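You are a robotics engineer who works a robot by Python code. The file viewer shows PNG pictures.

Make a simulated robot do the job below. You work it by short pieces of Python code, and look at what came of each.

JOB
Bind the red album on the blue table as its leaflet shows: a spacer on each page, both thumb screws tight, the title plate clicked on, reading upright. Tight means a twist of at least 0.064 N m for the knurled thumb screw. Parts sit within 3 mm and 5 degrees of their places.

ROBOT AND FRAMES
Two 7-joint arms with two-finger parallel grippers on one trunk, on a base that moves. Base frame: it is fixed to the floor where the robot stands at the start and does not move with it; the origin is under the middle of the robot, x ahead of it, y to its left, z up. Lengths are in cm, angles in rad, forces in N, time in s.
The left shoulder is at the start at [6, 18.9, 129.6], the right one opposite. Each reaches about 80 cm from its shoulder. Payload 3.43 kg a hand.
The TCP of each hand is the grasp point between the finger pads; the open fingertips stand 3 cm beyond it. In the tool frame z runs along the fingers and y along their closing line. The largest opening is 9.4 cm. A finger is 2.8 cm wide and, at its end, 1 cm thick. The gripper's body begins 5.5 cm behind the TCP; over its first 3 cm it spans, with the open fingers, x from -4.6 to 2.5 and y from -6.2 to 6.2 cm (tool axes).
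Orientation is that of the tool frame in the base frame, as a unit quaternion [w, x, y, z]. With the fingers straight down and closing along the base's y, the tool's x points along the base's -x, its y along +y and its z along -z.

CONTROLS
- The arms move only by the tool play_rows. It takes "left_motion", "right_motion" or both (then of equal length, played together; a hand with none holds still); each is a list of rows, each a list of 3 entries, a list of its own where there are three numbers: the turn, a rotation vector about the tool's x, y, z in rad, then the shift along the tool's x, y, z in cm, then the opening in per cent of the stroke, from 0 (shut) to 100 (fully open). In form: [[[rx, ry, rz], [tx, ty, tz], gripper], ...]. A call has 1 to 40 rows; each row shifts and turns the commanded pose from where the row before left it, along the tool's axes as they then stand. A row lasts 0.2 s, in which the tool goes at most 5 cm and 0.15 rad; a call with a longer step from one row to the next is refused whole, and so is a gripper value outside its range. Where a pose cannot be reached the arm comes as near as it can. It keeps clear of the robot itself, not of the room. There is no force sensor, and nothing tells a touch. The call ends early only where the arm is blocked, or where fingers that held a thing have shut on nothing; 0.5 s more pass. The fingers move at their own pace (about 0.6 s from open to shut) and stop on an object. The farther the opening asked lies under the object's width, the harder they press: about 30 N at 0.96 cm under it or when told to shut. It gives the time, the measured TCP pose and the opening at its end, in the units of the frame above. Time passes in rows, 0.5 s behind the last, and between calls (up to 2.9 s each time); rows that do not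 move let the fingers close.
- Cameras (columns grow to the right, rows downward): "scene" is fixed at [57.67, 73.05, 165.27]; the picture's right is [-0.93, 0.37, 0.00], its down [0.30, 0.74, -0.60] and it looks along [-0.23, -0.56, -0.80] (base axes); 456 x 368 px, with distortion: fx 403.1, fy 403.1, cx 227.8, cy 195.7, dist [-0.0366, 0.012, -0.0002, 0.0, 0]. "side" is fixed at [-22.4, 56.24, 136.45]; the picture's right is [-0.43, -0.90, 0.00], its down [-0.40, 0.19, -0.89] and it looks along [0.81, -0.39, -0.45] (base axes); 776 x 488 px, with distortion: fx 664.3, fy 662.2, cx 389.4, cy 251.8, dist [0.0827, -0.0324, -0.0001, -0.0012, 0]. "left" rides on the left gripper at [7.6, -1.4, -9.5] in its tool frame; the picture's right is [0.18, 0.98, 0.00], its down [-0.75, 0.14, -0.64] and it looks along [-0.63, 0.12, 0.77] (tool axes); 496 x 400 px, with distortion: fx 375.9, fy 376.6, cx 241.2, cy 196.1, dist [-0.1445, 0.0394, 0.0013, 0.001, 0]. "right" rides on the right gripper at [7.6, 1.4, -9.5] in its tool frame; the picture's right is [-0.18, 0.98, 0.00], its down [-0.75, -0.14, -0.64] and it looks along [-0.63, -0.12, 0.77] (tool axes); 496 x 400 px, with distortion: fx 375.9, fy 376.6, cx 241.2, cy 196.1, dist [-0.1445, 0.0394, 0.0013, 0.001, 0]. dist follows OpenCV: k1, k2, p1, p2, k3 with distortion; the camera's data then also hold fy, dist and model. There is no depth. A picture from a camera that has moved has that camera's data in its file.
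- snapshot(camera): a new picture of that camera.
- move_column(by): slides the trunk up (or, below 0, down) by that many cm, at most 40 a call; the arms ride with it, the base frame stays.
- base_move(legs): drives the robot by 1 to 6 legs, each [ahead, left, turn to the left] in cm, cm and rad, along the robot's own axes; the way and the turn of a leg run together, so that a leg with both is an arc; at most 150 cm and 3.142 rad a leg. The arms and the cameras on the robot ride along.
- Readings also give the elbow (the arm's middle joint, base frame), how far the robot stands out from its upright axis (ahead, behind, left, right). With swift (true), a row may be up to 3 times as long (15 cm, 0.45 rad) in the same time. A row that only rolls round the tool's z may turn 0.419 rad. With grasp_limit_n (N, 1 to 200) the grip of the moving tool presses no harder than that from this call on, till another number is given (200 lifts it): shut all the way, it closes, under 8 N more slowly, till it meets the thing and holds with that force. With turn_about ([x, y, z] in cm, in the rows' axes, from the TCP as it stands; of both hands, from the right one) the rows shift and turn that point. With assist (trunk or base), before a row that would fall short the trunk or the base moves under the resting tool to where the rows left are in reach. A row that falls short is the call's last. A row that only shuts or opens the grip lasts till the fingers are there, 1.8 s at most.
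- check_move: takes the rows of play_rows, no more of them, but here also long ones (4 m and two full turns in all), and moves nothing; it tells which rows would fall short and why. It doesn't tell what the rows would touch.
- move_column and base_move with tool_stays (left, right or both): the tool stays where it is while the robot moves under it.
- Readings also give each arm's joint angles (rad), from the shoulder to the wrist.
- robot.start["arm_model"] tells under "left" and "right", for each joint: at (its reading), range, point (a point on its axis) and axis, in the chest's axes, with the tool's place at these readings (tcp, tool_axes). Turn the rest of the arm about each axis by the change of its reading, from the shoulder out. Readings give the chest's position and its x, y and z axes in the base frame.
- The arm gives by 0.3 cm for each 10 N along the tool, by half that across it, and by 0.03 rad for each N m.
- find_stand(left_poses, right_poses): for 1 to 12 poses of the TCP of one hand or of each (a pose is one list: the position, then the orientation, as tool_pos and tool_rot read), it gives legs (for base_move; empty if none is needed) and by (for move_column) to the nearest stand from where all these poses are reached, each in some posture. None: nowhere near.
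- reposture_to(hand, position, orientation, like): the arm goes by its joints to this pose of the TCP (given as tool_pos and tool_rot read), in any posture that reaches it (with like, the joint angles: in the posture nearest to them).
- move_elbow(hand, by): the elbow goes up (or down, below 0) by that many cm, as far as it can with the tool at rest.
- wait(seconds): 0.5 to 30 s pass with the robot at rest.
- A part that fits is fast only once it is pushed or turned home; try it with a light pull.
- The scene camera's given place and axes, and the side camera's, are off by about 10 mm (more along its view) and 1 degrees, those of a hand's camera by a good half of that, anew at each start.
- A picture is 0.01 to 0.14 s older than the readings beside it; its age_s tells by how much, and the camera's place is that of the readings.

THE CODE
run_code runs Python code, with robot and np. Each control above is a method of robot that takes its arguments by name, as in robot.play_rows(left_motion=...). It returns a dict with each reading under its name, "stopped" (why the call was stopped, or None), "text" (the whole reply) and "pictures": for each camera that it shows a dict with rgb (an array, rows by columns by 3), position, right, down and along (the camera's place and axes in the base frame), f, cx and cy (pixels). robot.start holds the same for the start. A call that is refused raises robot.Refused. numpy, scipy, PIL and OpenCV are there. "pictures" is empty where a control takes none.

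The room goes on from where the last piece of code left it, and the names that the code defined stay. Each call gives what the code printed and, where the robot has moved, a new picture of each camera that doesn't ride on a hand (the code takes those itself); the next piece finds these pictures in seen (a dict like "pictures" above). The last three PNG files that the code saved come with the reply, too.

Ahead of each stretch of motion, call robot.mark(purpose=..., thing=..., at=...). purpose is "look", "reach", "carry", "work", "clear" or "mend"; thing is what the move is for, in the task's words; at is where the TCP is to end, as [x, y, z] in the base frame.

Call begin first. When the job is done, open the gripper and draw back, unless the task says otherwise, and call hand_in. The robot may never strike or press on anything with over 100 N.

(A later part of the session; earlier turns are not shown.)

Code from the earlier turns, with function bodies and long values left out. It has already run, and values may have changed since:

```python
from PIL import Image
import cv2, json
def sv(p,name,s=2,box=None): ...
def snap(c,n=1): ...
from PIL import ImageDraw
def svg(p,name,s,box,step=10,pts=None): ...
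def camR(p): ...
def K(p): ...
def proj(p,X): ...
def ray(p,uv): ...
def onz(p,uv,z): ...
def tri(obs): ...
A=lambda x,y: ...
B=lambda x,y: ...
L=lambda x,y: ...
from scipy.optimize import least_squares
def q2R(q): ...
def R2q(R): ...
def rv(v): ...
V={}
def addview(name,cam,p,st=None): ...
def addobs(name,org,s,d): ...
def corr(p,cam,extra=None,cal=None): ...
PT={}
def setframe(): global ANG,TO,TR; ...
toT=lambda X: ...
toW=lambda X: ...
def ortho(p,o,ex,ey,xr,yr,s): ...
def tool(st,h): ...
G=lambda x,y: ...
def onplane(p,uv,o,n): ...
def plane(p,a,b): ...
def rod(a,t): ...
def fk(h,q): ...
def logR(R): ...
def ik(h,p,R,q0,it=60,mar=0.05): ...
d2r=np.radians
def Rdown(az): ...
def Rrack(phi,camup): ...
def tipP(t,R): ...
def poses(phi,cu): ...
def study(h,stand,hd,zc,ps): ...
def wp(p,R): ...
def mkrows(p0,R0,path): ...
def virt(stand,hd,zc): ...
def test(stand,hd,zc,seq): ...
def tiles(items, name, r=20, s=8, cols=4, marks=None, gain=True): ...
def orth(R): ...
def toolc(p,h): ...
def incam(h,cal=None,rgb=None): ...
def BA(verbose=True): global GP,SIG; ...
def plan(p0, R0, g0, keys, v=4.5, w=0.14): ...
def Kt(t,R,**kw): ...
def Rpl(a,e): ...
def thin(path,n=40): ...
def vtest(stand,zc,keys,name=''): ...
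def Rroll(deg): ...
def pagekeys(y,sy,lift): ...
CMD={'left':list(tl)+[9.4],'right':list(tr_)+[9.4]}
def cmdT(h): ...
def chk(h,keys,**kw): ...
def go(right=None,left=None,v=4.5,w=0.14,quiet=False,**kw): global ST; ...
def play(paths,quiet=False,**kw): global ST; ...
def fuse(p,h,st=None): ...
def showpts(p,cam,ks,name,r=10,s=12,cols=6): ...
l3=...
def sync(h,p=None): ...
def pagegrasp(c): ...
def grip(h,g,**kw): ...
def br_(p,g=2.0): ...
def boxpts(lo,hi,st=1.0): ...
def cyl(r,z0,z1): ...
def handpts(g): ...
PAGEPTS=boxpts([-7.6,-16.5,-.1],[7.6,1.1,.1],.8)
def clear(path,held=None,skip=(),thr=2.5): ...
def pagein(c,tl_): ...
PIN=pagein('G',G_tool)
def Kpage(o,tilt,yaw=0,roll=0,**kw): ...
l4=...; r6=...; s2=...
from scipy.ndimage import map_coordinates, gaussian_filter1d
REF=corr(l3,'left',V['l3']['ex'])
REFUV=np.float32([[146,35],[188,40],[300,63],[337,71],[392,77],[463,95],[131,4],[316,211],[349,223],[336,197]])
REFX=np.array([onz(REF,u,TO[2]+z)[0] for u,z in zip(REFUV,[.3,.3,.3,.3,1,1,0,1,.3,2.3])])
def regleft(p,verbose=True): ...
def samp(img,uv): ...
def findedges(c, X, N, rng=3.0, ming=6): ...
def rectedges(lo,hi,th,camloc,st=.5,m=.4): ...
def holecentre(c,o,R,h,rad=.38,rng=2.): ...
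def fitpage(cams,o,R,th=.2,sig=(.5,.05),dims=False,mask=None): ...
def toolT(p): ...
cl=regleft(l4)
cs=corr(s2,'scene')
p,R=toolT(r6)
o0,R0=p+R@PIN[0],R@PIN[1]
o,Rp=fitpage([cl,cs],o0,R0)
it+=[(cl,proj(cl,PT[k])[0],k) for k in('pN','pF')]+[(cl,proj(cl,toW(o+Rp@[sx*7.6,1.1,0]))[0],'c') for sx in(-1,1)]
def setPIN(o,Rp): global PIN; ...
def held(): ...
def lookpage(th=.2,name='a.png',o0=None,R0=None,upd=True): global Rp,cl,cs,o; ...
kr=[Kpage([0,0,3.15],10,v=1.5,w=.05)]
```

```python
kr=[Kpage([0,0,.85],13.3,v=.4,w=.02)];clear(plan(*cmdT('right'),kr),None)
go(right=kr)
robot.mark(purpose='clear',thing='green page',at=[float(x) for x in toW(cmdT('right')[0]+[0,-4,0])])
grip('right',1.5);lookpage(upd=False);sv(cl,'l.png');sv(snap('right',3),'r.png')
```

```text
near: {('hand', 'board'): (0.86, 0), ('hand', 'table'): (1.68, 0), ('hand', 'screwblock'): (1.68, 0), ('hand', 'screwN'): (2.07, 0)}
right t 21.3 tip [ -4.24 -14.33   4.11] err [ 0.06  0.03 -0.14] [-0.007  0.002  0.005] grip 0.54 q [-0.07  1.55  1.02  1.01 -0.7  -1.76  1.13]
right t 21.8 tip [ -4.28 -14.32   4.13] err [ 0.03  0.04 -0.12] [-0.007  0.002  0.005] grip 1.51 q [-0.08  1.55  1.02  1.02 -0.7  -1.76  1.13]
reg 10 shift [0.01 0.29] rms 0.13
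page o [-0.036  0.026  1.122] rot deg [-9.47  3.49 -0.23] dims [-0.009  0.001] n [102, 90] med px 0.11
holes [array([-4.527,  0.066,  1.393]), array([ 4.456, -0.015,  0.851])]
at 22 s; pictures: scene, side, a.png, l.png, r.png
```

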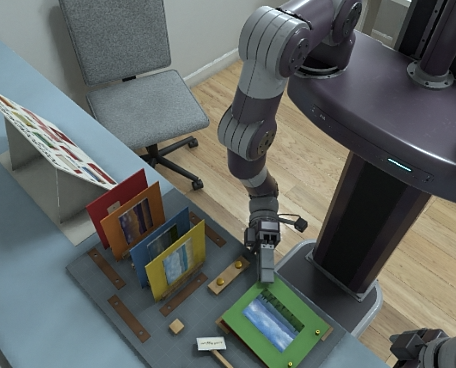

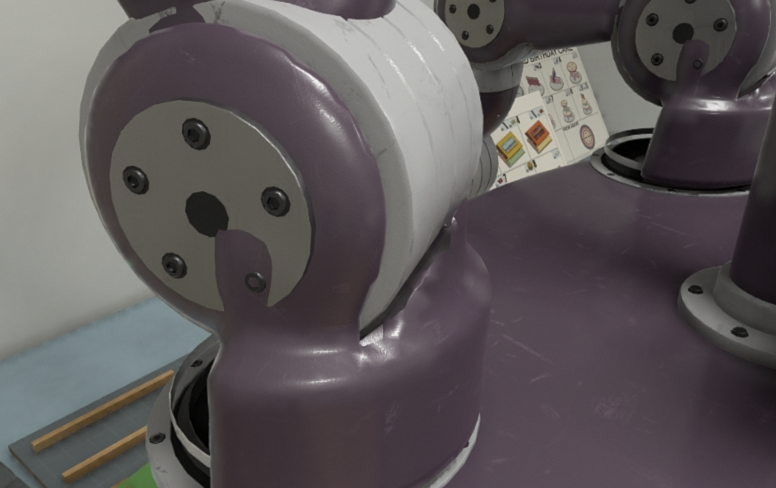

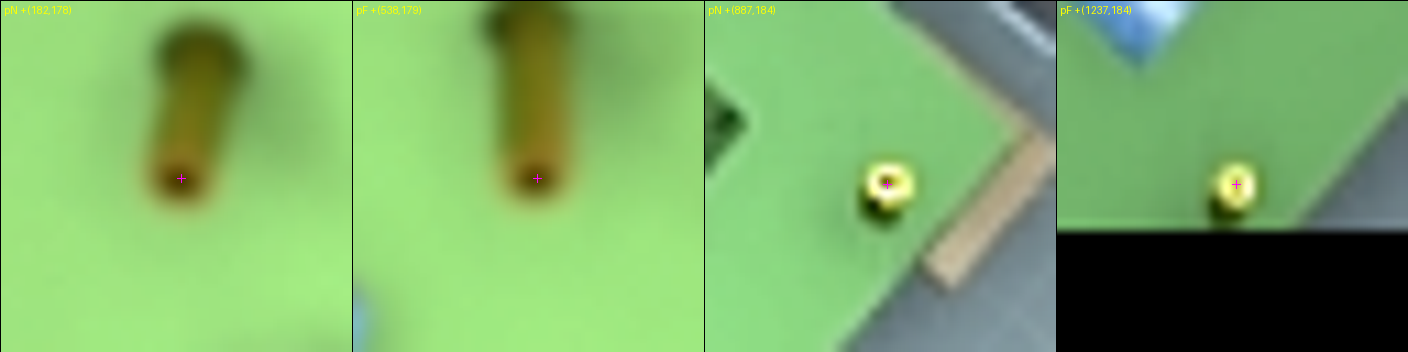

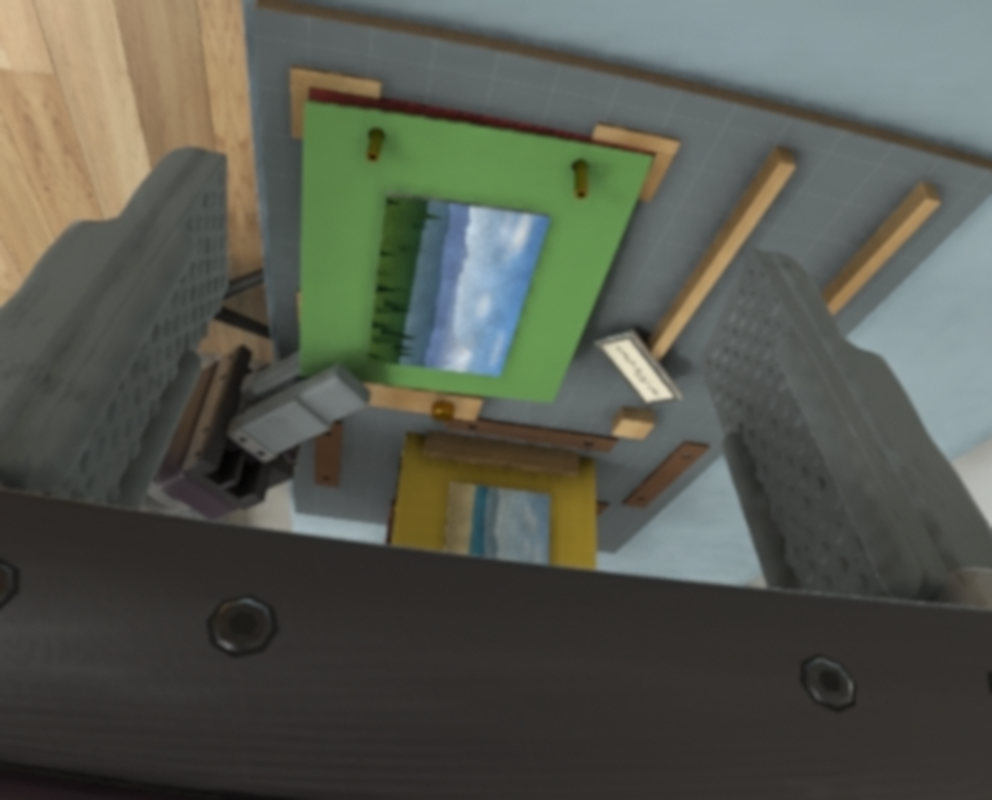

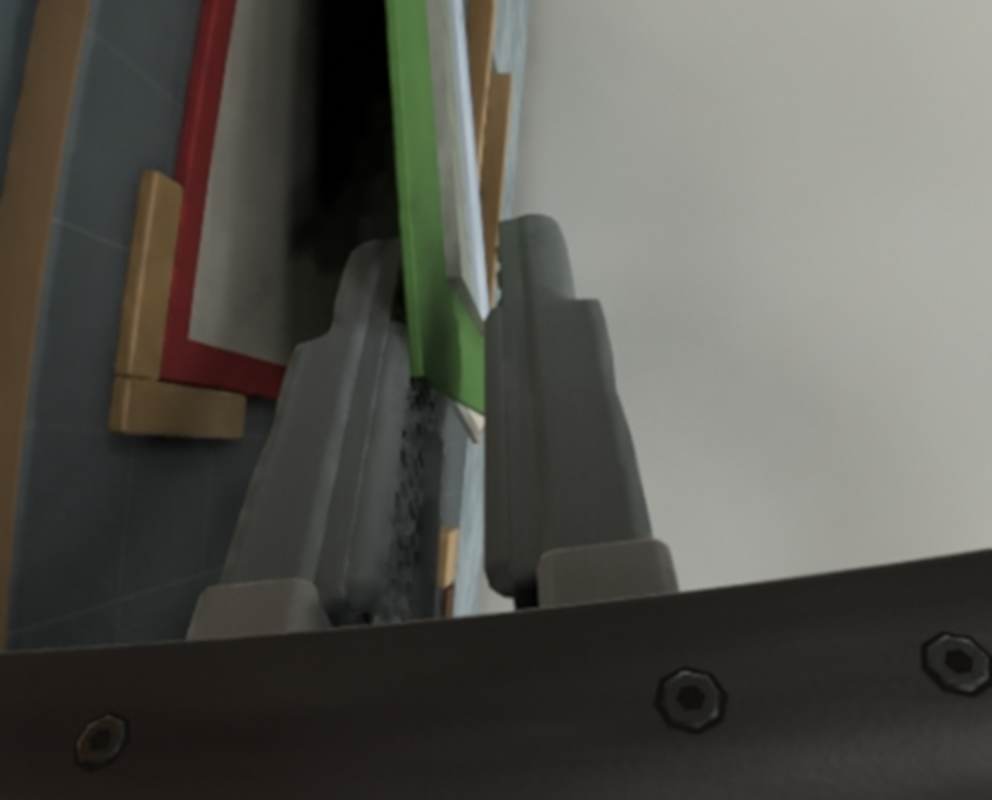

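```python
def tipT(h='right'): p,R,_=cmdT(h);return p+3*R[:,2],R
def spacer(a,b):
    A_,B_=toT(PT[a]),toT(PT[b]);d=A_-B_;return (A_+B_)/2*[1,1,0],np.arctan2(d[1],d[0])
sync('right')
t,R=tipT();c2_,az2=spacer('S2l','S2r');print(c2_,np.degrees(az2))
kr=[Kt(t+[0,-3.8,0],R,v=1.,b=1),Kt(t+[-2,-6.5,5],R,v=3,b=2),Kt([-6.6,-33,9],Rdown(az2),g=3.6,v=4,w=.13,b=2),Kt(c2_+[0,0,3.5],Rdown(az2),v=3)]
path=plan(*cmdT('right'),kr);clear(path,None,thr=2.5);ok=chk('right',kr)
```

```text
[ -6.632 -35.989   0.   ] 89.29295454033212
near: {('hand', 'board'): (0.87, 0), ('hand', 'table'): (1.6, 3), ('hand', 'screwblock'): (1.24, 3), ('hand', 'screwN'): (0.49, 4), ('hand', 'pageB'): (1.21, 22), ('hand', 'pageY'): (1.56, 19)}
23 rows: every row is in reach
at 22 s; pictures: scene, side
```

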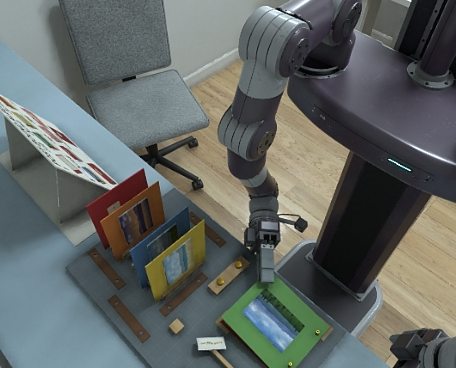

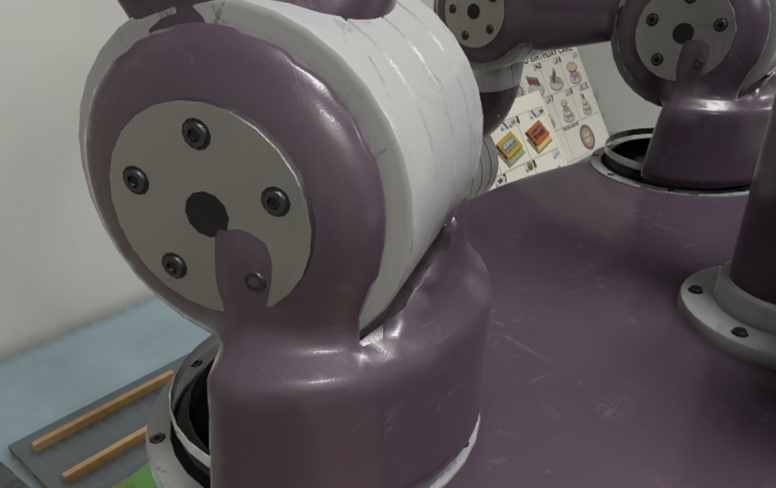

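```python
kr=[Kt(t+[-.6,-3.4,0],R,v=1.,b=.5),Kt(t+[-3,-5.5,5],R,v=3,b=2),Kt([-7.6,-33,9],Rdown(az2),g=3.6,v=4,w=.13,b=2),Kt(c2_+[-.2,0,3.5],Rdown(az2),v=3)]
path=plan(*cmdT('right'),kr);clear(path,None,thr=2.5)
if chk('right',kr):
    play({'right':path[:6]})
    robot.mark(purpose='reach',thing='spacer',at=[float(x) for x in toW(c2_+[0,0,3.05])])
    play({'right':path[6:]})
    r7=fuse(snap('right',8),'right');sv(r7,'r.png');lookpage(o0=[0,0,.45],R0=np.eye(3),upd=False);sv(cl,'l.png')
```

```text
near: {('hand', 'board'): (0.88, 0), ('hand', 'table'): (1.6, 0), ('hand', 'screwblock'): (1.23, 3), ('hand', 'screwN'): (0.94, 3), ('hand', 'pageB'): (1.41, 21), ('hand', 'pageY'): (2.4, 19)}
22 rows: every row is in reach
right t 23.6 tip [ -6.81 -19.49   8.14] err [-0.05  0.05  0.04] [-0.    -0.002 -0.002] grip 1.51 q [ 0.37  1.37  1.14  1.18 -1.1  -1.65  0.93]
right t 27.2 tip [ -6.96 -35.88   3.39] err [-0.13  0.1  -0.11] [ 0.001 -0.002 -0.001] grip 3.73 q [ 0.17  0.92  0.7   1.68 -0.02 -0.16  1.43]
reg 10 shift [-0.1  -0.06] rms 0.15
page o [-0.112 -0.071  0.579] rot deg [ 0.4   0.38 -0.01] dims [-0.051 -0.027] n [92, 90] med px 0.09
holes [array([-4.612, -0.07 ,  0.609]), array([ 4.388, -0.072,  0.549])]
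at 27 s; pictures: scene, side, r.png, a.png, l.png
```

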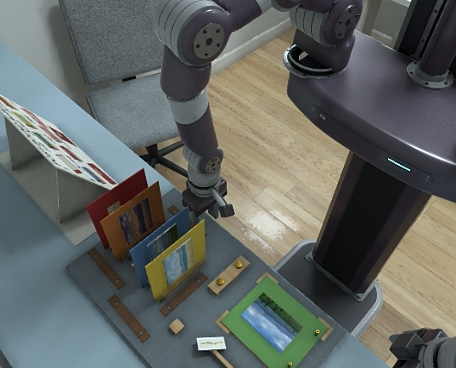

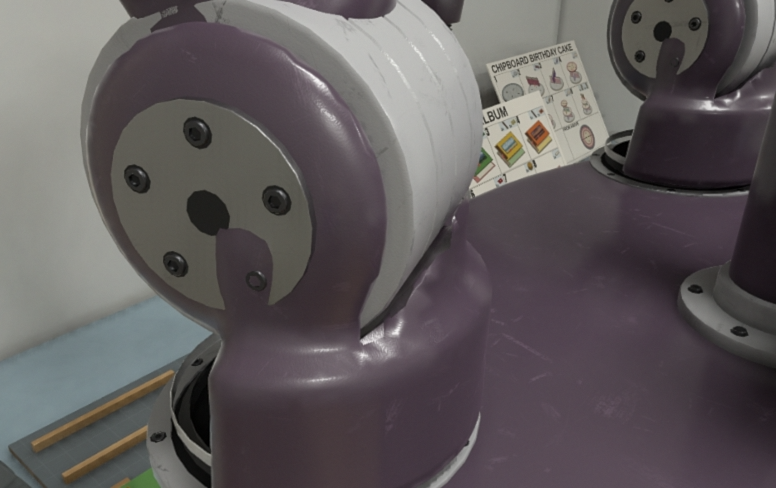

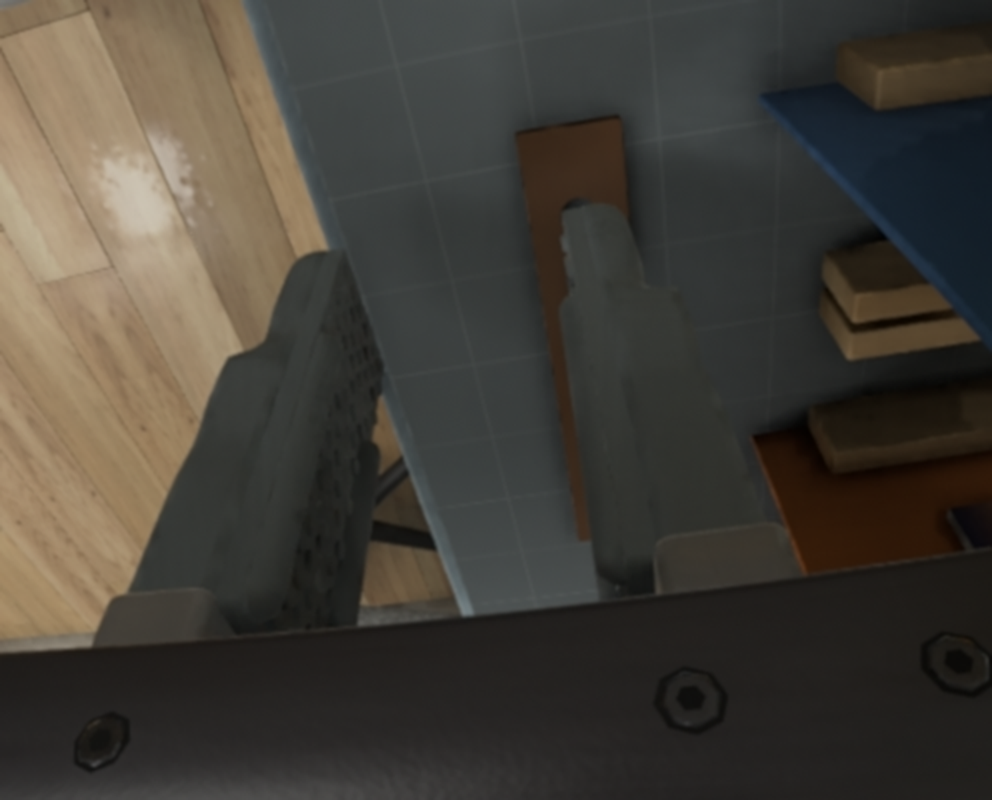

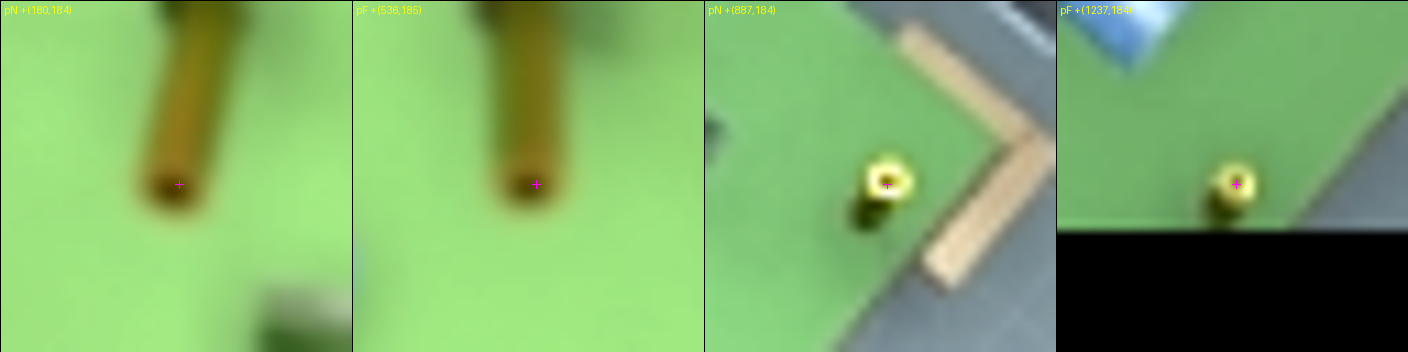

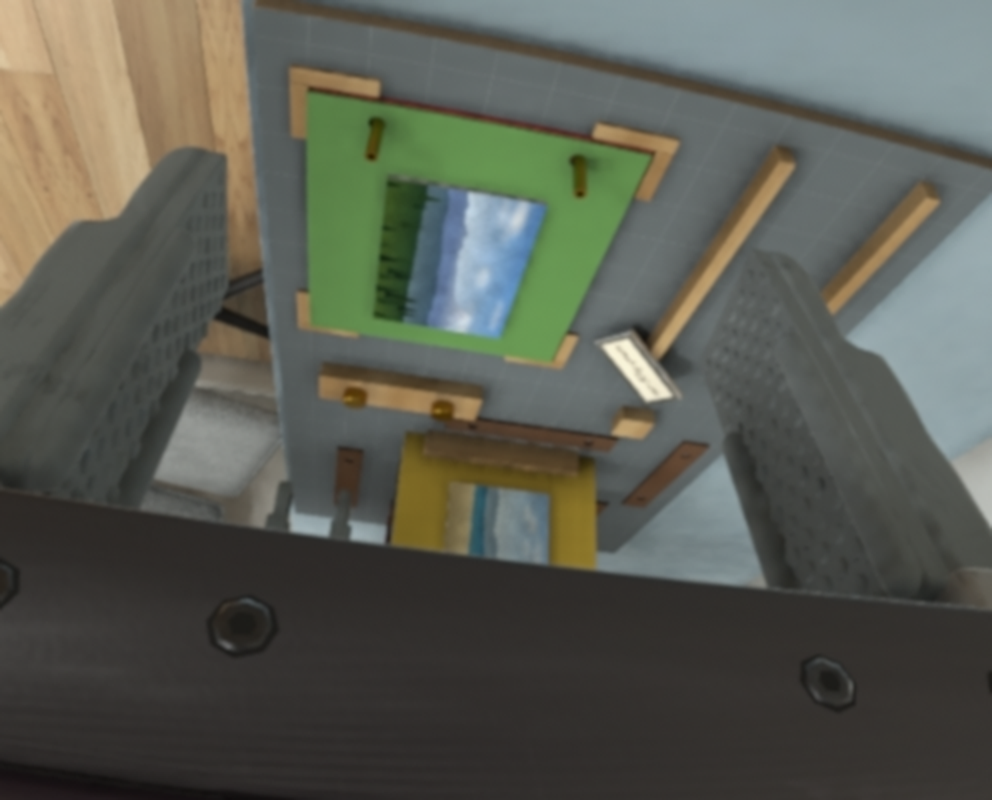

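```python
cr=corr(r7,'right')
print(toT(onz(cr,[L(516,135),L(620,120),L(578,541)],TO[2]+.3)), toT(onz(cr,[L(762,97),L(753,438)],TO[2])),toT(PT['Bbn']),toT(PT['Obn']))
def fitrect(cams,o,R,lo,hi,th,mask=None,sig=(.5,.5,.02,.002,.002,.1),rngs=(10,4,2.5),name='rect'):
    o=np.array(o,float);o0,R0=o.copy(),R.copy();dm=np.zeros(2)
    for rng in rngs:
        E=[]
        for c in cams:
            X,N=rectedges(lo,hi,th,R.T@(toT(c['position'])-o),st=.25,m=.25)
            if mask: k=mask(c,X@R.T+o);X,N=X[k],N[k]
            uv,n,ok=findedges(c,X@R.T+o,N@R.T,rng if c['f']<400 else max(1.5,rng/3),4);E.append((c,X[ok],N[ok,0],uv[ok],n[ok]))
        def res(x):
            Rn=rv(x[3:6])@R0
            return np.concatenate([((proj(c,toW((X+N*np.r_[x[6:8],0])@Rn.T+o0+x[:3]))-uv)*n).sum(1)/.4 for c,X,N,uv,n in E]+[x[:6]/sig,x[6:8]/.04])
        s=least_squares(res,np.r_[o-o0,logR(R@R0.T),dm],loss='cauchy' if rng<5 else 'soft_l1');o=o0+s.x[:3];R=rv(s.x[3:6])@R0;dm=s.x[6:8]
    print(name,o.round(3),'rot deg',np.degrees(logR(R)).round(2),'dims',dm.round(3),'n',[len(e[1]) for e in E],'med px',np.median(np.abs(s.fun)*.4).round(2))
    return o,R
def handmask(c,g,tl_=None):
    # pixels of camera c covered by the right hand
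    p,R=tl_ or c['tool'];M=np.zeros(c['rgb'].shape[:2],np.uint8)
    bx=[([-1.45,s*(g/2-.02),0],[1.45,s*(g/2+1.15),3.05]) for s in(1,-1)]+[([-1.45,s*(g/2-.22),-5],[1.45,s*(g/2+1.7),.3]) for s in(1,-1)]
    for lo,hi in bx:
        Q=np.array([[x,y,z] for x in(lo[0],hi[0]) for y in(lo[1],hi[1]) for z in(lo[2],hi[2])])
        cv2.fillConvexPoly(M,cv2.convexHull(proj(c,Q@R.T+p).round().astype(np.int32)),1)
    if tl_ is None: cv2.fillConvexPoly(M,np.int32([[0,322],[496,270],[496,400],[0,400]]),1)
    return cv2.dilate(M,np.ones((7,7),np.uint8))
def maskf(Ms):
    def f(c,X):
        uv=proj(c,toW(X)).round().astype(int);H,W=c['rgb'].shape[:2];M=Ms.get(id(c))
        ok=(uv[:,0]>2)&(uv[:,0]<W-3)&(uv[:,1]>2)&(uv[:,1]<H-3)
        return ok if M is None else ok&(M[np.clip(uv[:,1],0,H-1),np.clip(uv[:,0],0,W-1)]==0)
    return f
def overlay(c,polys,name,s=2,box=None,g=1.3):
    box=box or (0,0,c['rgb'].shape[1],c['rgb'].shape[0]);im=Image.fromarray(br_(c,g)).crop(box);im=im.resize((im.width*s,im.height*s),Image.BICUBIC);d=ImageDraw.Draw(im)
    for Q in polys:
        uv=(proj(c,toW(Q))-box[:2]+.5)*s;d.line([tuple(u) for u in uv],fill=(255,0,255))
    im.save(name)
def circ(o,r,R=np.eye(3)): a=np.linspace(0,2*np.pi,25);return np.c_[r*np.cos(a),r*np.sin(a),0*a]@R.T+o
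def rectpoly(o,R,lo,hi,z): 
    C=np.array([[lo[0],lo[1],z],[hi[0],lo[1],z],[hi[0],hi[1],z],[lo[0],hi[1],z],[lo[0],lo[1],z]]);return np.vstack([np.linspace(C[i],C[i+1],8) for i in range(4)])@R.T+o
def sppoly(o,R): return [rectpoly(o,R,[-6.5,-1.1],[6.5,1.1],.15)]+[circ(o+R@[s*4.5,0,.15],.375,R) for s in(1,-1)]
e=toT(onz(cr,[L(516,135),L(620,120),L(578,541)],TO[2]+.3));d=e[0]-e[2];az=np.arctan2(d[1],d[0]);c0=(e[0]+e[1])/2-6.5*d/np.linalg.norm(d);c0[2]=.15
so,sR=fitrect([cr],c0,rv([0,0,az]),[-6.5,-1.1],[6.5,1.1],.3,maskf({id(cr):handmask(cr,3.73)}),rngs=(4,2.5))
overlay(cr,sppoly(so,sR),'r.png')
overlay(cl,sppoly(so,sR)+sum([sppoly(spacer(a,b)[0]+[0,0,.15],rv([0,0,spacer(a,b)[1]])) for a,b in(('S1f','S1n'),('S3l','S3r'))],[]),'l.png',5,(120,150,380,290))
overlay(cs,sum([sppoly(spacer(a,b)[0]+[0,0,.15],rv([0,0,spacer(a,b)[1]])) for a,b in(('S1f','S1n'),('S3l','S3r'),('S4l','S4r'))],[]),'s.png',5,(60,160,260,368))
```

```text
[[ -5.603 -34.209   0.3  ]
 [ -3.48  -34.287   0.3  ]
 [ -5.867 -47.095   0.3  ]] [[ -0.495 -34.404   0.   ]
 [ -0.511 -44.056   0.   ]] [ -0.488 -34.542   0.005] [ -0.554 -44.129  -0.002]
rect [ -4.651 -40.749   0.15 ] rot deg [-0.    0.   89.08] dims [-0.    -0.019] n [64] med px 0.14
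at 27 s; pictures: r.png, l.png, s.png
```

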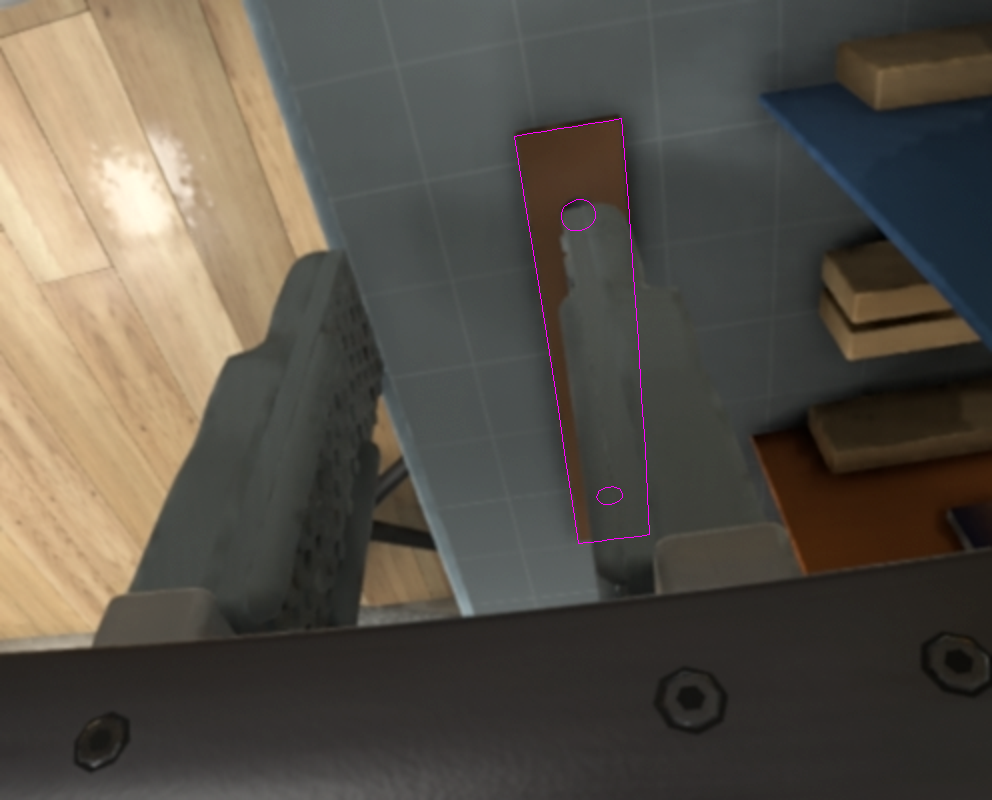

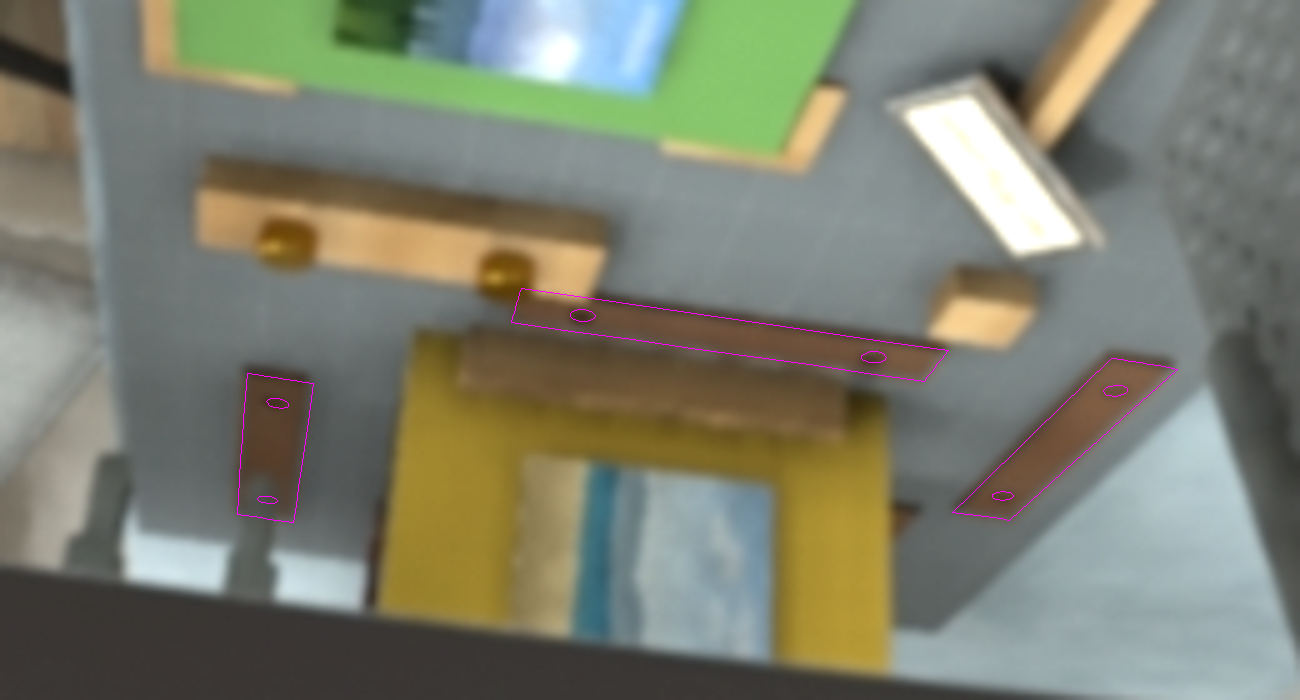

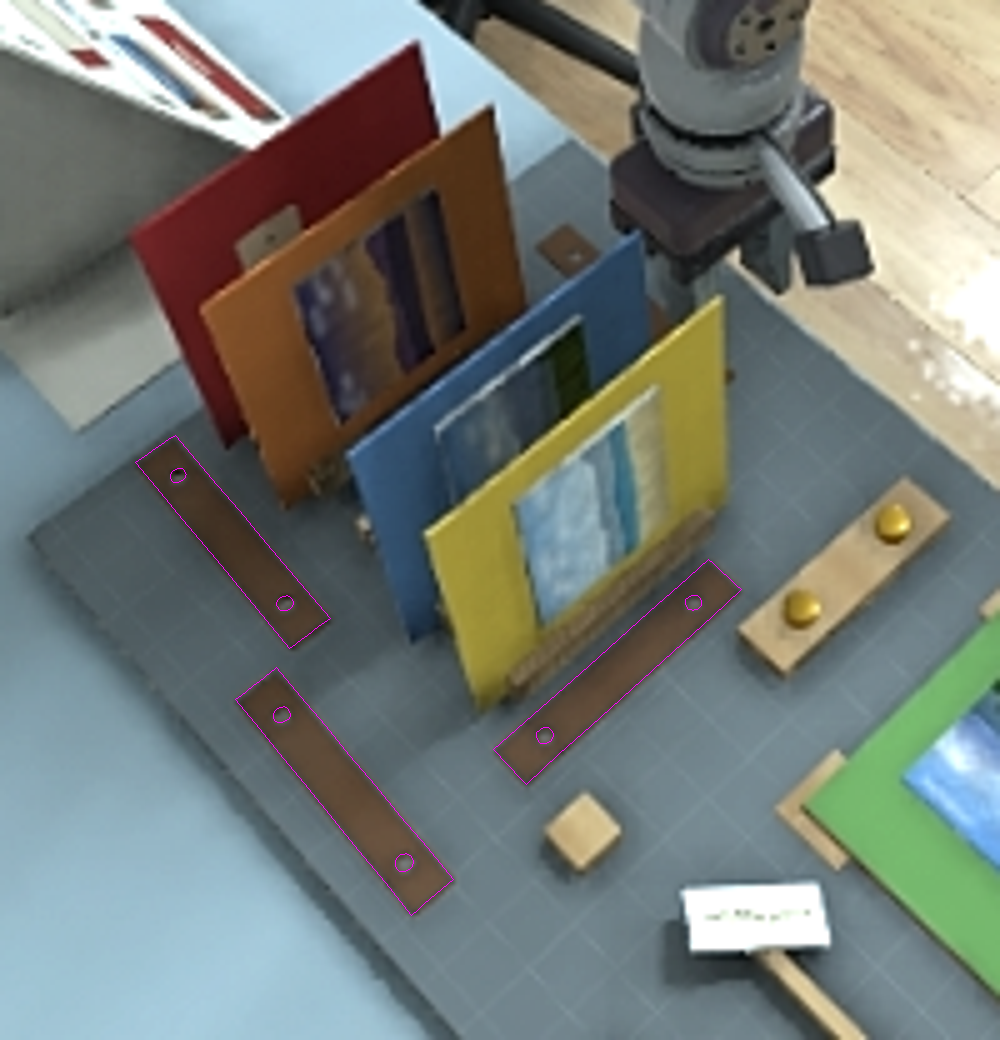

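```python
sync('right',r7);RS=Rdown(d2r(89.1))
kr=[Kt([-6.6,-39.8,2.8],RS,g=5.4,v=3,b=1),Kt([-5.7,-40,1.2],RS,v=1.5,b=1),Kt([-5.7,-40,.07],RS,v=.8)]
path=plan(*cmdT('right'),kr);clear(path,None,thr=2.5)
go(right=kr)
r8=fuse(snap('right',8),'right');cr=corr(r8,'right');print('tip',toolT(r8)[0]+3*toolT(r8)[1][:,2])
so2,sR2=fitrect([cr],so,sR,[-6.5,-1.1],[6.5,1.1],.3,maskf({id(cr):handmask(cr,5.4)}),sig=(.5,.5,.3,.002,.002,.1),rngs=(6,3,2.5))
for s in(1,-1):print(holecentre(cr,so2,sR2,[s*4.5,0,.15],rng=3))
overlay(cr,sppoly(so2,sR2),'r.png')
```

```text
near: {('hand', 'pageB'): (1.38, 1), ('hand', 'pageY'): (1.34, 5), ('hand', 'pageO'): (0.89, 4), ('hand', 'board'): (0.07, 5), ('hand', 'table'): (1.07, 5), ('hand', 'railG'): (2.38, 5)}
right t 28.6 tip [ -5.83 -39.99   0.15] err [-0.13  0.01  0.08] [ 0.003 -0.001  0.002] grip 5.39 q [ 0.3   1.05  0.66  1.53 -0.03 -0.1   1.31]
tip [ -5.791 -40.013   0.243]
rect [ -4.675 -40.807   0.129] rot deg [-0.02  0.02 89.08] dims [ 0.   -0.01] n [103] med px 0.12
(array([ 4.539, -0.004,  0.15 ]), np.float64(0.3831942319551458), array([245.306,  40.366]))
(array([-4.507,  0.013,  0.15 ]), np.float64(0.36948848300245996), array([279.504, 241.72 ]))
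at 29 s; pictures: scene, side, r.png
```

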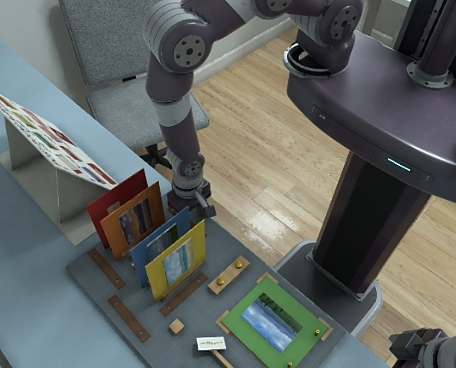

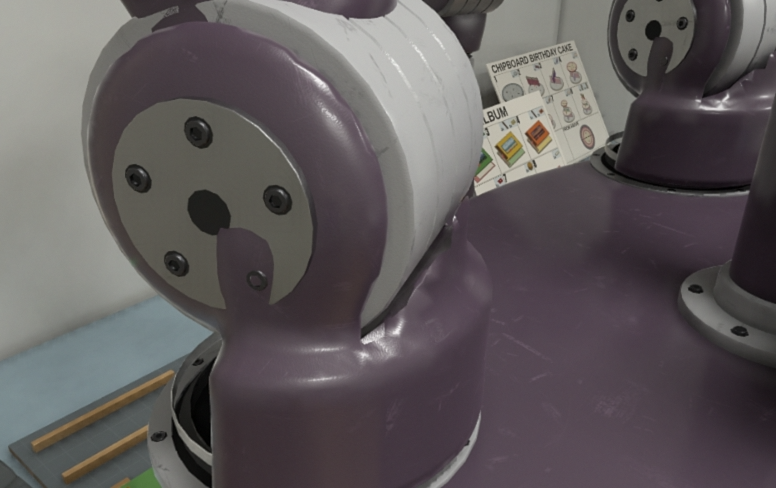

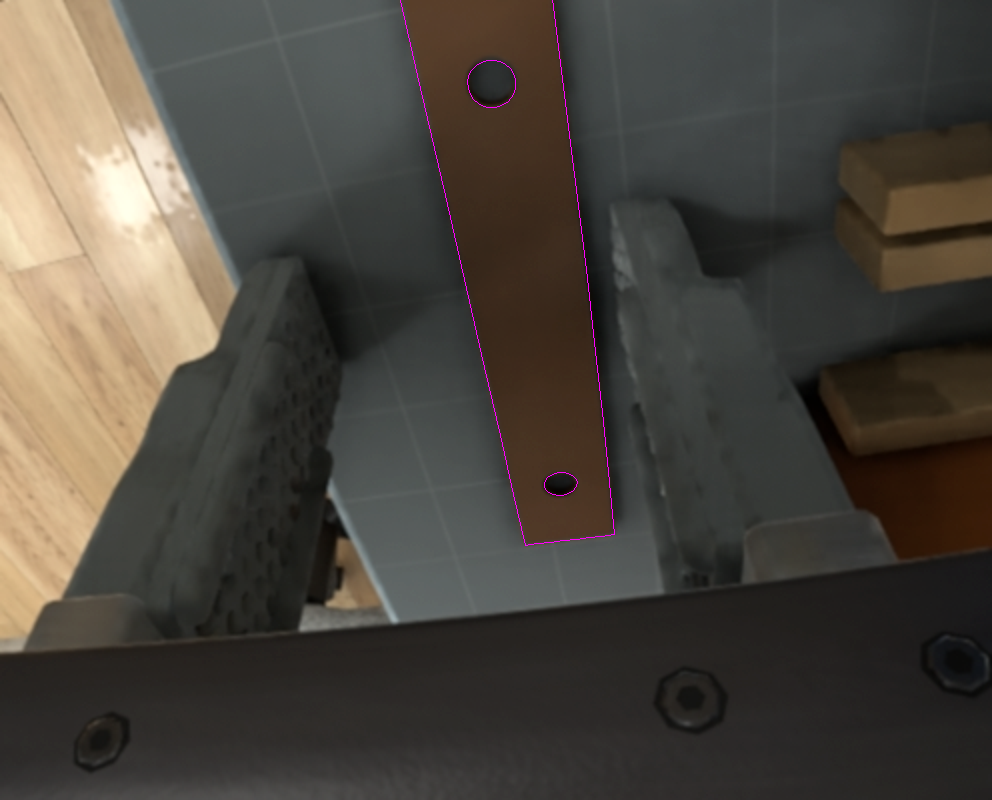

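```python
t,R=tipT();p=cmdT('right')[0]+[0,0,-.19]
play({'right':[(p,R,5.4),(p,R,0.)]})
r9=fuse(snap('right',8),'right');cr=corr(r9,'right');print('tip',toolT(r9)[0]+3*toolT(r9)[1][:,2])
so3,sR3=fitrect([cr],[-5.8,-40.8,.13],sR2,[-6.5,-1.1],[6.5,1.1],.3,maskf({id(cr):handmask(cr,2.2)}),sig=(.5,.5,.3,.002,.002,.1),rngs=(6,3,2.5))
for s in(1,-1):print(holecentre(cr,so3,sR3,[s*4.5,0,.15],rng=3))
overlay(cr,sppoly(so3,sR3),'r.png')
```

```text
STOPPED time_s: 29.5
left_tool_pos: [26.39, 68.37, 101.19]
left_tool_rot: [0.143, 0.542, 0.823, -0.094]
left_grip_width: 9.39
left_joint angles: [0.384, 0.323, 1.093, 1.316, 0.576, 0.62, -2.456]
left_elbow: [13.6, 65.15, 144.13]
right_tool_pos: [42.92, 18.33, 84.23]
right_tool_rot: [0.001, 0.555, 0.832, 0.002]
right_grip_width: 4.29
right_joint angles: [0.297, 1.054, 0.661, 1.529, -0.024, -0.106, 1.304]
right_elbow: [41.76, 17.97, 132.18]
right joints allow a turn about the tool's z of: [4.538, -6.283]
trunk travel left (down, up): [-87.2, 11.8]
robot x, y, heading: [0.34, 30.55, 0.402]
stands out: [45.1, 26.0, 38.7, 33.2]
chest position: [0.37, 30.27, 129.9]
chest axes: [[0.921, 0.3896, -0.0017], [-0.3896, 0.921, 0.0001], [0.0016, 0.0006, 1.0]]
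stopped in row 2 (right hand): the arm was blocked; the commanded pose is now the measured one
right t 29.5 tip [ -5.54 -39.98   0.07] err [0.15 0.02 0.19] [ 0.001 -0.004  0.002] grip 4.29 q [ 0.3   1.05  0.66  1.53 -0.02 -0.11  1.3 ]
tip [ -5.565 -40.032   0.103]
rect [ -5.731 -40.817   0.05 ] rot deg [-0.01  0.01 89.04] dims [ 0.    -0.018] n [49] med px 0.12
(array([ 4.595, -0.008,  0.15 ]), np.float64(0.3835741657606523), array([204.993,  47.064]))
(array([-4.499, -0.005,  0.15 ]), np.float64(0.3692602510672247), array([251.848, 246.214]))
at 29 s; pictures: scene, side, r.png
```

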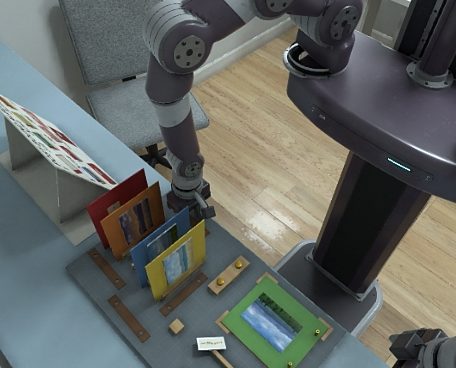

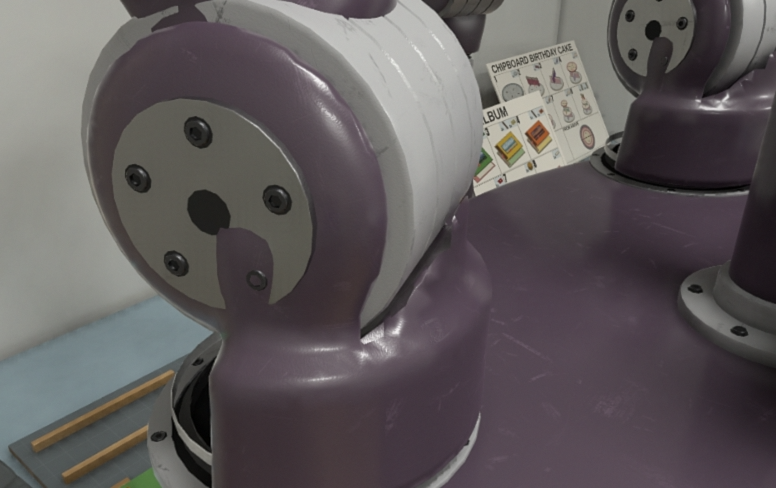

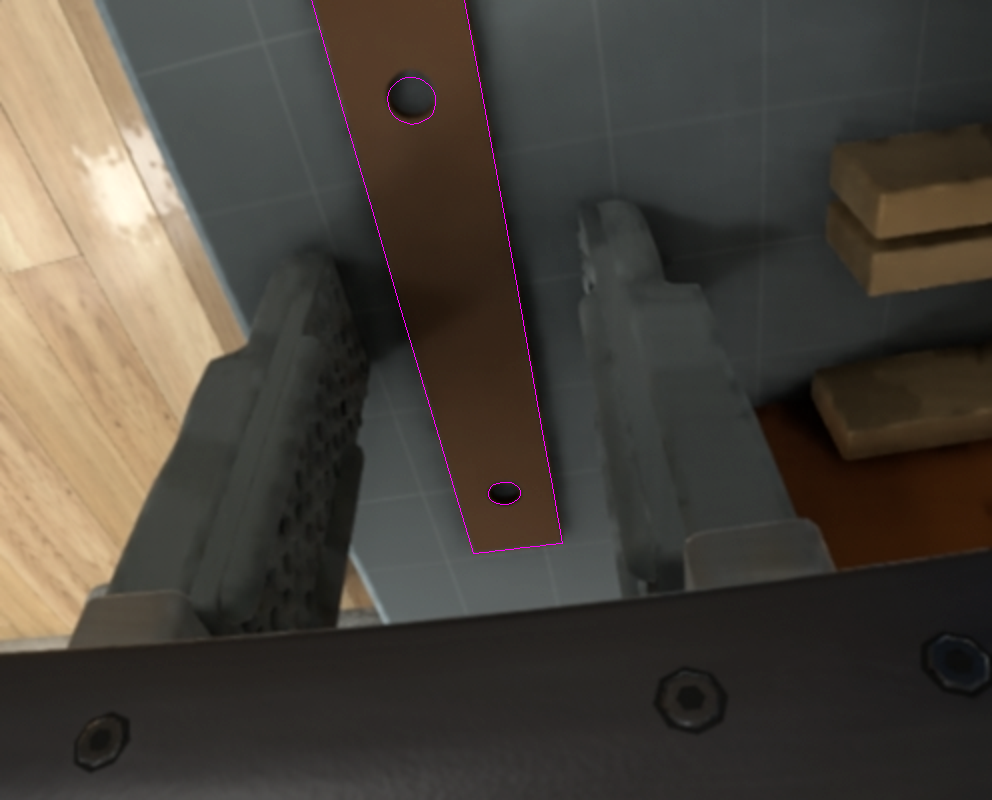

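```python
sync('right',r9);CMD['right'][2]=4.29
grip('right',1.0)
r9=fuse(snap('right',8),'right');cr=corr(r9,'right');print('tip',toolT(r9)[0]+3*toolT(r9)[1][:,2])
so3,sR3=fitrect([cr],[-5.55,-40.8,.13],sR2,[-6.5,-1.1],[6.5,1.1],.3,maskf({id(cr):handmask(cr,2.2)}),sig=(.5,.5,.3,.002,.002,.1),rngs=(6,3,2.5))
for s in(1,-1):print(holecentre(cr,so3,sR3,[s*4.5,0,.15],rng=3))
overlay(cr,sppoly(so3,sR3),'r.png')
```

```text
right t 30.0 tip [ -5.59 -40.     0.09] err [-0.03  0.04 -0.01] [-0.002  0.    -0.001] grip 2.08 q [ 0.3   1.05  0.66  1.53 -0.02 -0.1   1.3 ]
tip [ -5.622 -40.04    0.124]
rect [ -5.662 -40.826   0.08 ] rot deg [-0.02  0.02 89.46] dims [ 0.    -0.014] n [49] med px 0.12
(array([ 4.569, -0.008,  0.15 ]), np.float64(0.3817951462037858), array([207.984,  47.351]))
(array([-4.528, -0.063,  0.15 ]), np.float64(0.41446960841467634), array([256.646, 246.112]))
at 30 s; pictures: scene, side, r.png
```

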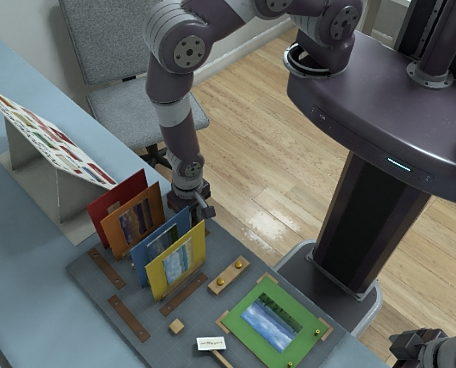

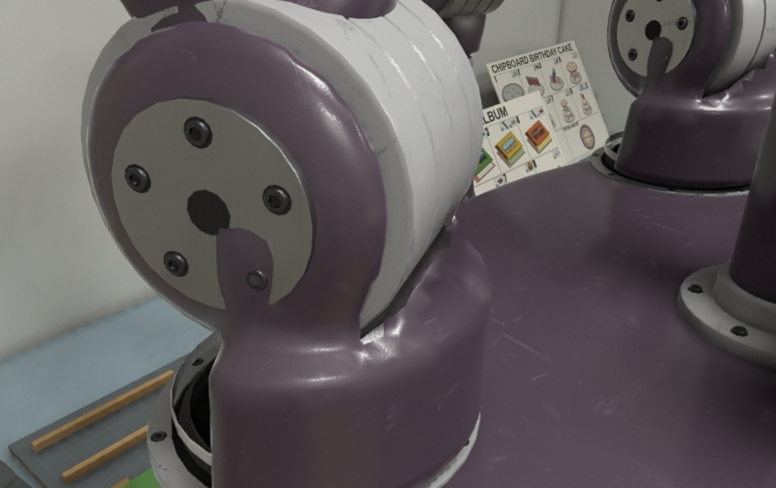

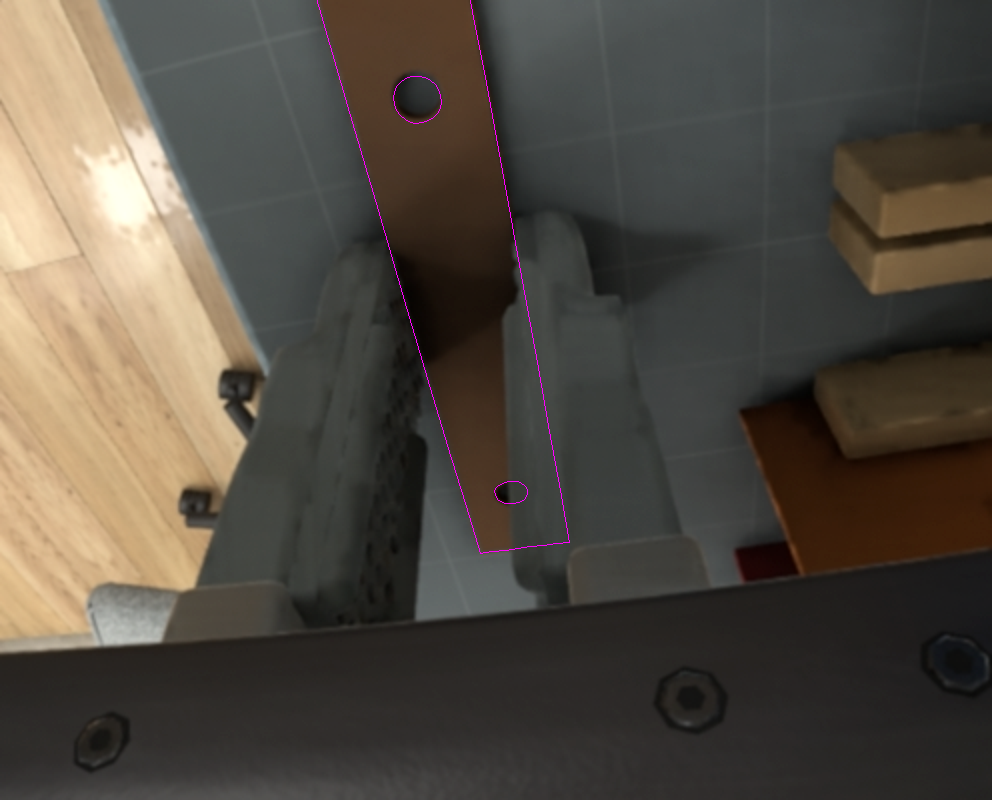

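```python
SPPTS=boxpts([-6.5,-1.1,-.15],[6.5,1.1,.15],.5)
setPIN(np.array([so3[0],so3[1],.17]),sR3);print(PIN)
def Ksp(o,az=np.pi,pitch=0,**kw):
    R=rv([0,pitch,0])@rv([0,0,az])@PIN[1].T;return dict(p=np.array(o,float)-R@PIN[0],R=R,**kw)
def heldsp(): return SPPTS@PIN[1].T+PIN[0]
def bore(c,X,r=2.5,s=1.0):
    u=proj(c,toW(X))[0];g=cv2.GaussianBlur(c['rgb'][...,:2].astype(np.float32).mean(2),(0,0),s)
    xs=np.arange(-r,r+.01,.05);U,W=np.meshgrid(xs,xs);v=map_coordinates(g,[u[1]+W,u[0]+U],order=3);v[U**2+W**2>r*r]=999;i=np.unravel_index(v.argmin(),v.shape)
    uv=u+[U[i],W[i]];return toT(onz(c,uv,TO[2]+X[2])[0]),uv
for s in(-1,1):print(bore(cl,[s*4.5,0,2.64])[0])
PC=np.array([-.06,-.03,0]);PYAW=0.
t,R=tipT()
kr=[Kt(t+[-.2,0,1.2],R,v=1.2,b=1),Kt([-7.3,-38,4.5],R,v=3),Kt([-7,-22,6],rv([0,0,.25])@R,v=4.5),Ksp(PC+[0,0,5],v=4.5),Ksp(PC+[0,0,3.3],v=1.5)]
path=plan(*cmdT('right'),kr);clear(path,heldsp(),thr=2.5)
if chk('right',kr):
    robot.mark(purpose='carry',thing='spacer',at=[float(x) for x in toW(Ksp(PC+[0,0,.7])['p'])])
    go(right=kr)
    r10=fuse(snap('right',8),'right');cr=corr(r10,'right');cl=regleft(fuse(snap('left',8),'left'))
    p,R=toolT(r10);so,sR=p+R@PIN[0],R@PIN[1];print(so,np.degrees(logR(sR)))
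    posts=[circ(PC+[s*4.5,0,2.64],.28) for s in(1,-1)]
    overlay(cr,sppoly(so,sR)+posts,'r.png');overlay(cl,sppoly(so,sR)+posts,'l.png',6,(140,30,350,160))
```

```text
(array([-0.796, -0.086,  2.932]), array([[ 1.   , -0.003,  0.001],
       [-0.003, -1.   ,  0.003],
       [ 0.001, -0.003, -1.   ]]))
[-4.539 -0.048  2.64 ]
[ 4.428 -0.013  2.64 ]
near: {('hand', 'board'): (0.24, 0), ('hand', 'table'): (1.24, 0), ('hand', 'pageY'): (1.29, 0), ('hand', 'pageB'): (1.34, 0), ('hand', 'pageO'): (0.84, 0), ('held', 'board'): (0.16, 0), ('held', 'table'): (1.16, 0), ('held', 'postN'): (0.5, 17), ('held', 'postF'): (0.5, 17), ('hand', 'postN'): (2.03, 17)}
18 rows: every row is in reach
right t 34.5 tip [-0.81  0.01  3.07] err [ 0.04 -0.04 -0.16] [-0.003 -0.002 -0.004] grip 2.08 q [-0.76  1.24  0.36  1.1   0.    0.44  0.76]
reg 8 shift [-0.29  0.4 ] rms 0.31
[ 0.055 -0.122  3.154] [ -0.133   0.269 179.732]
at 35 s; pictures: scene, side, r.png, l.png
```

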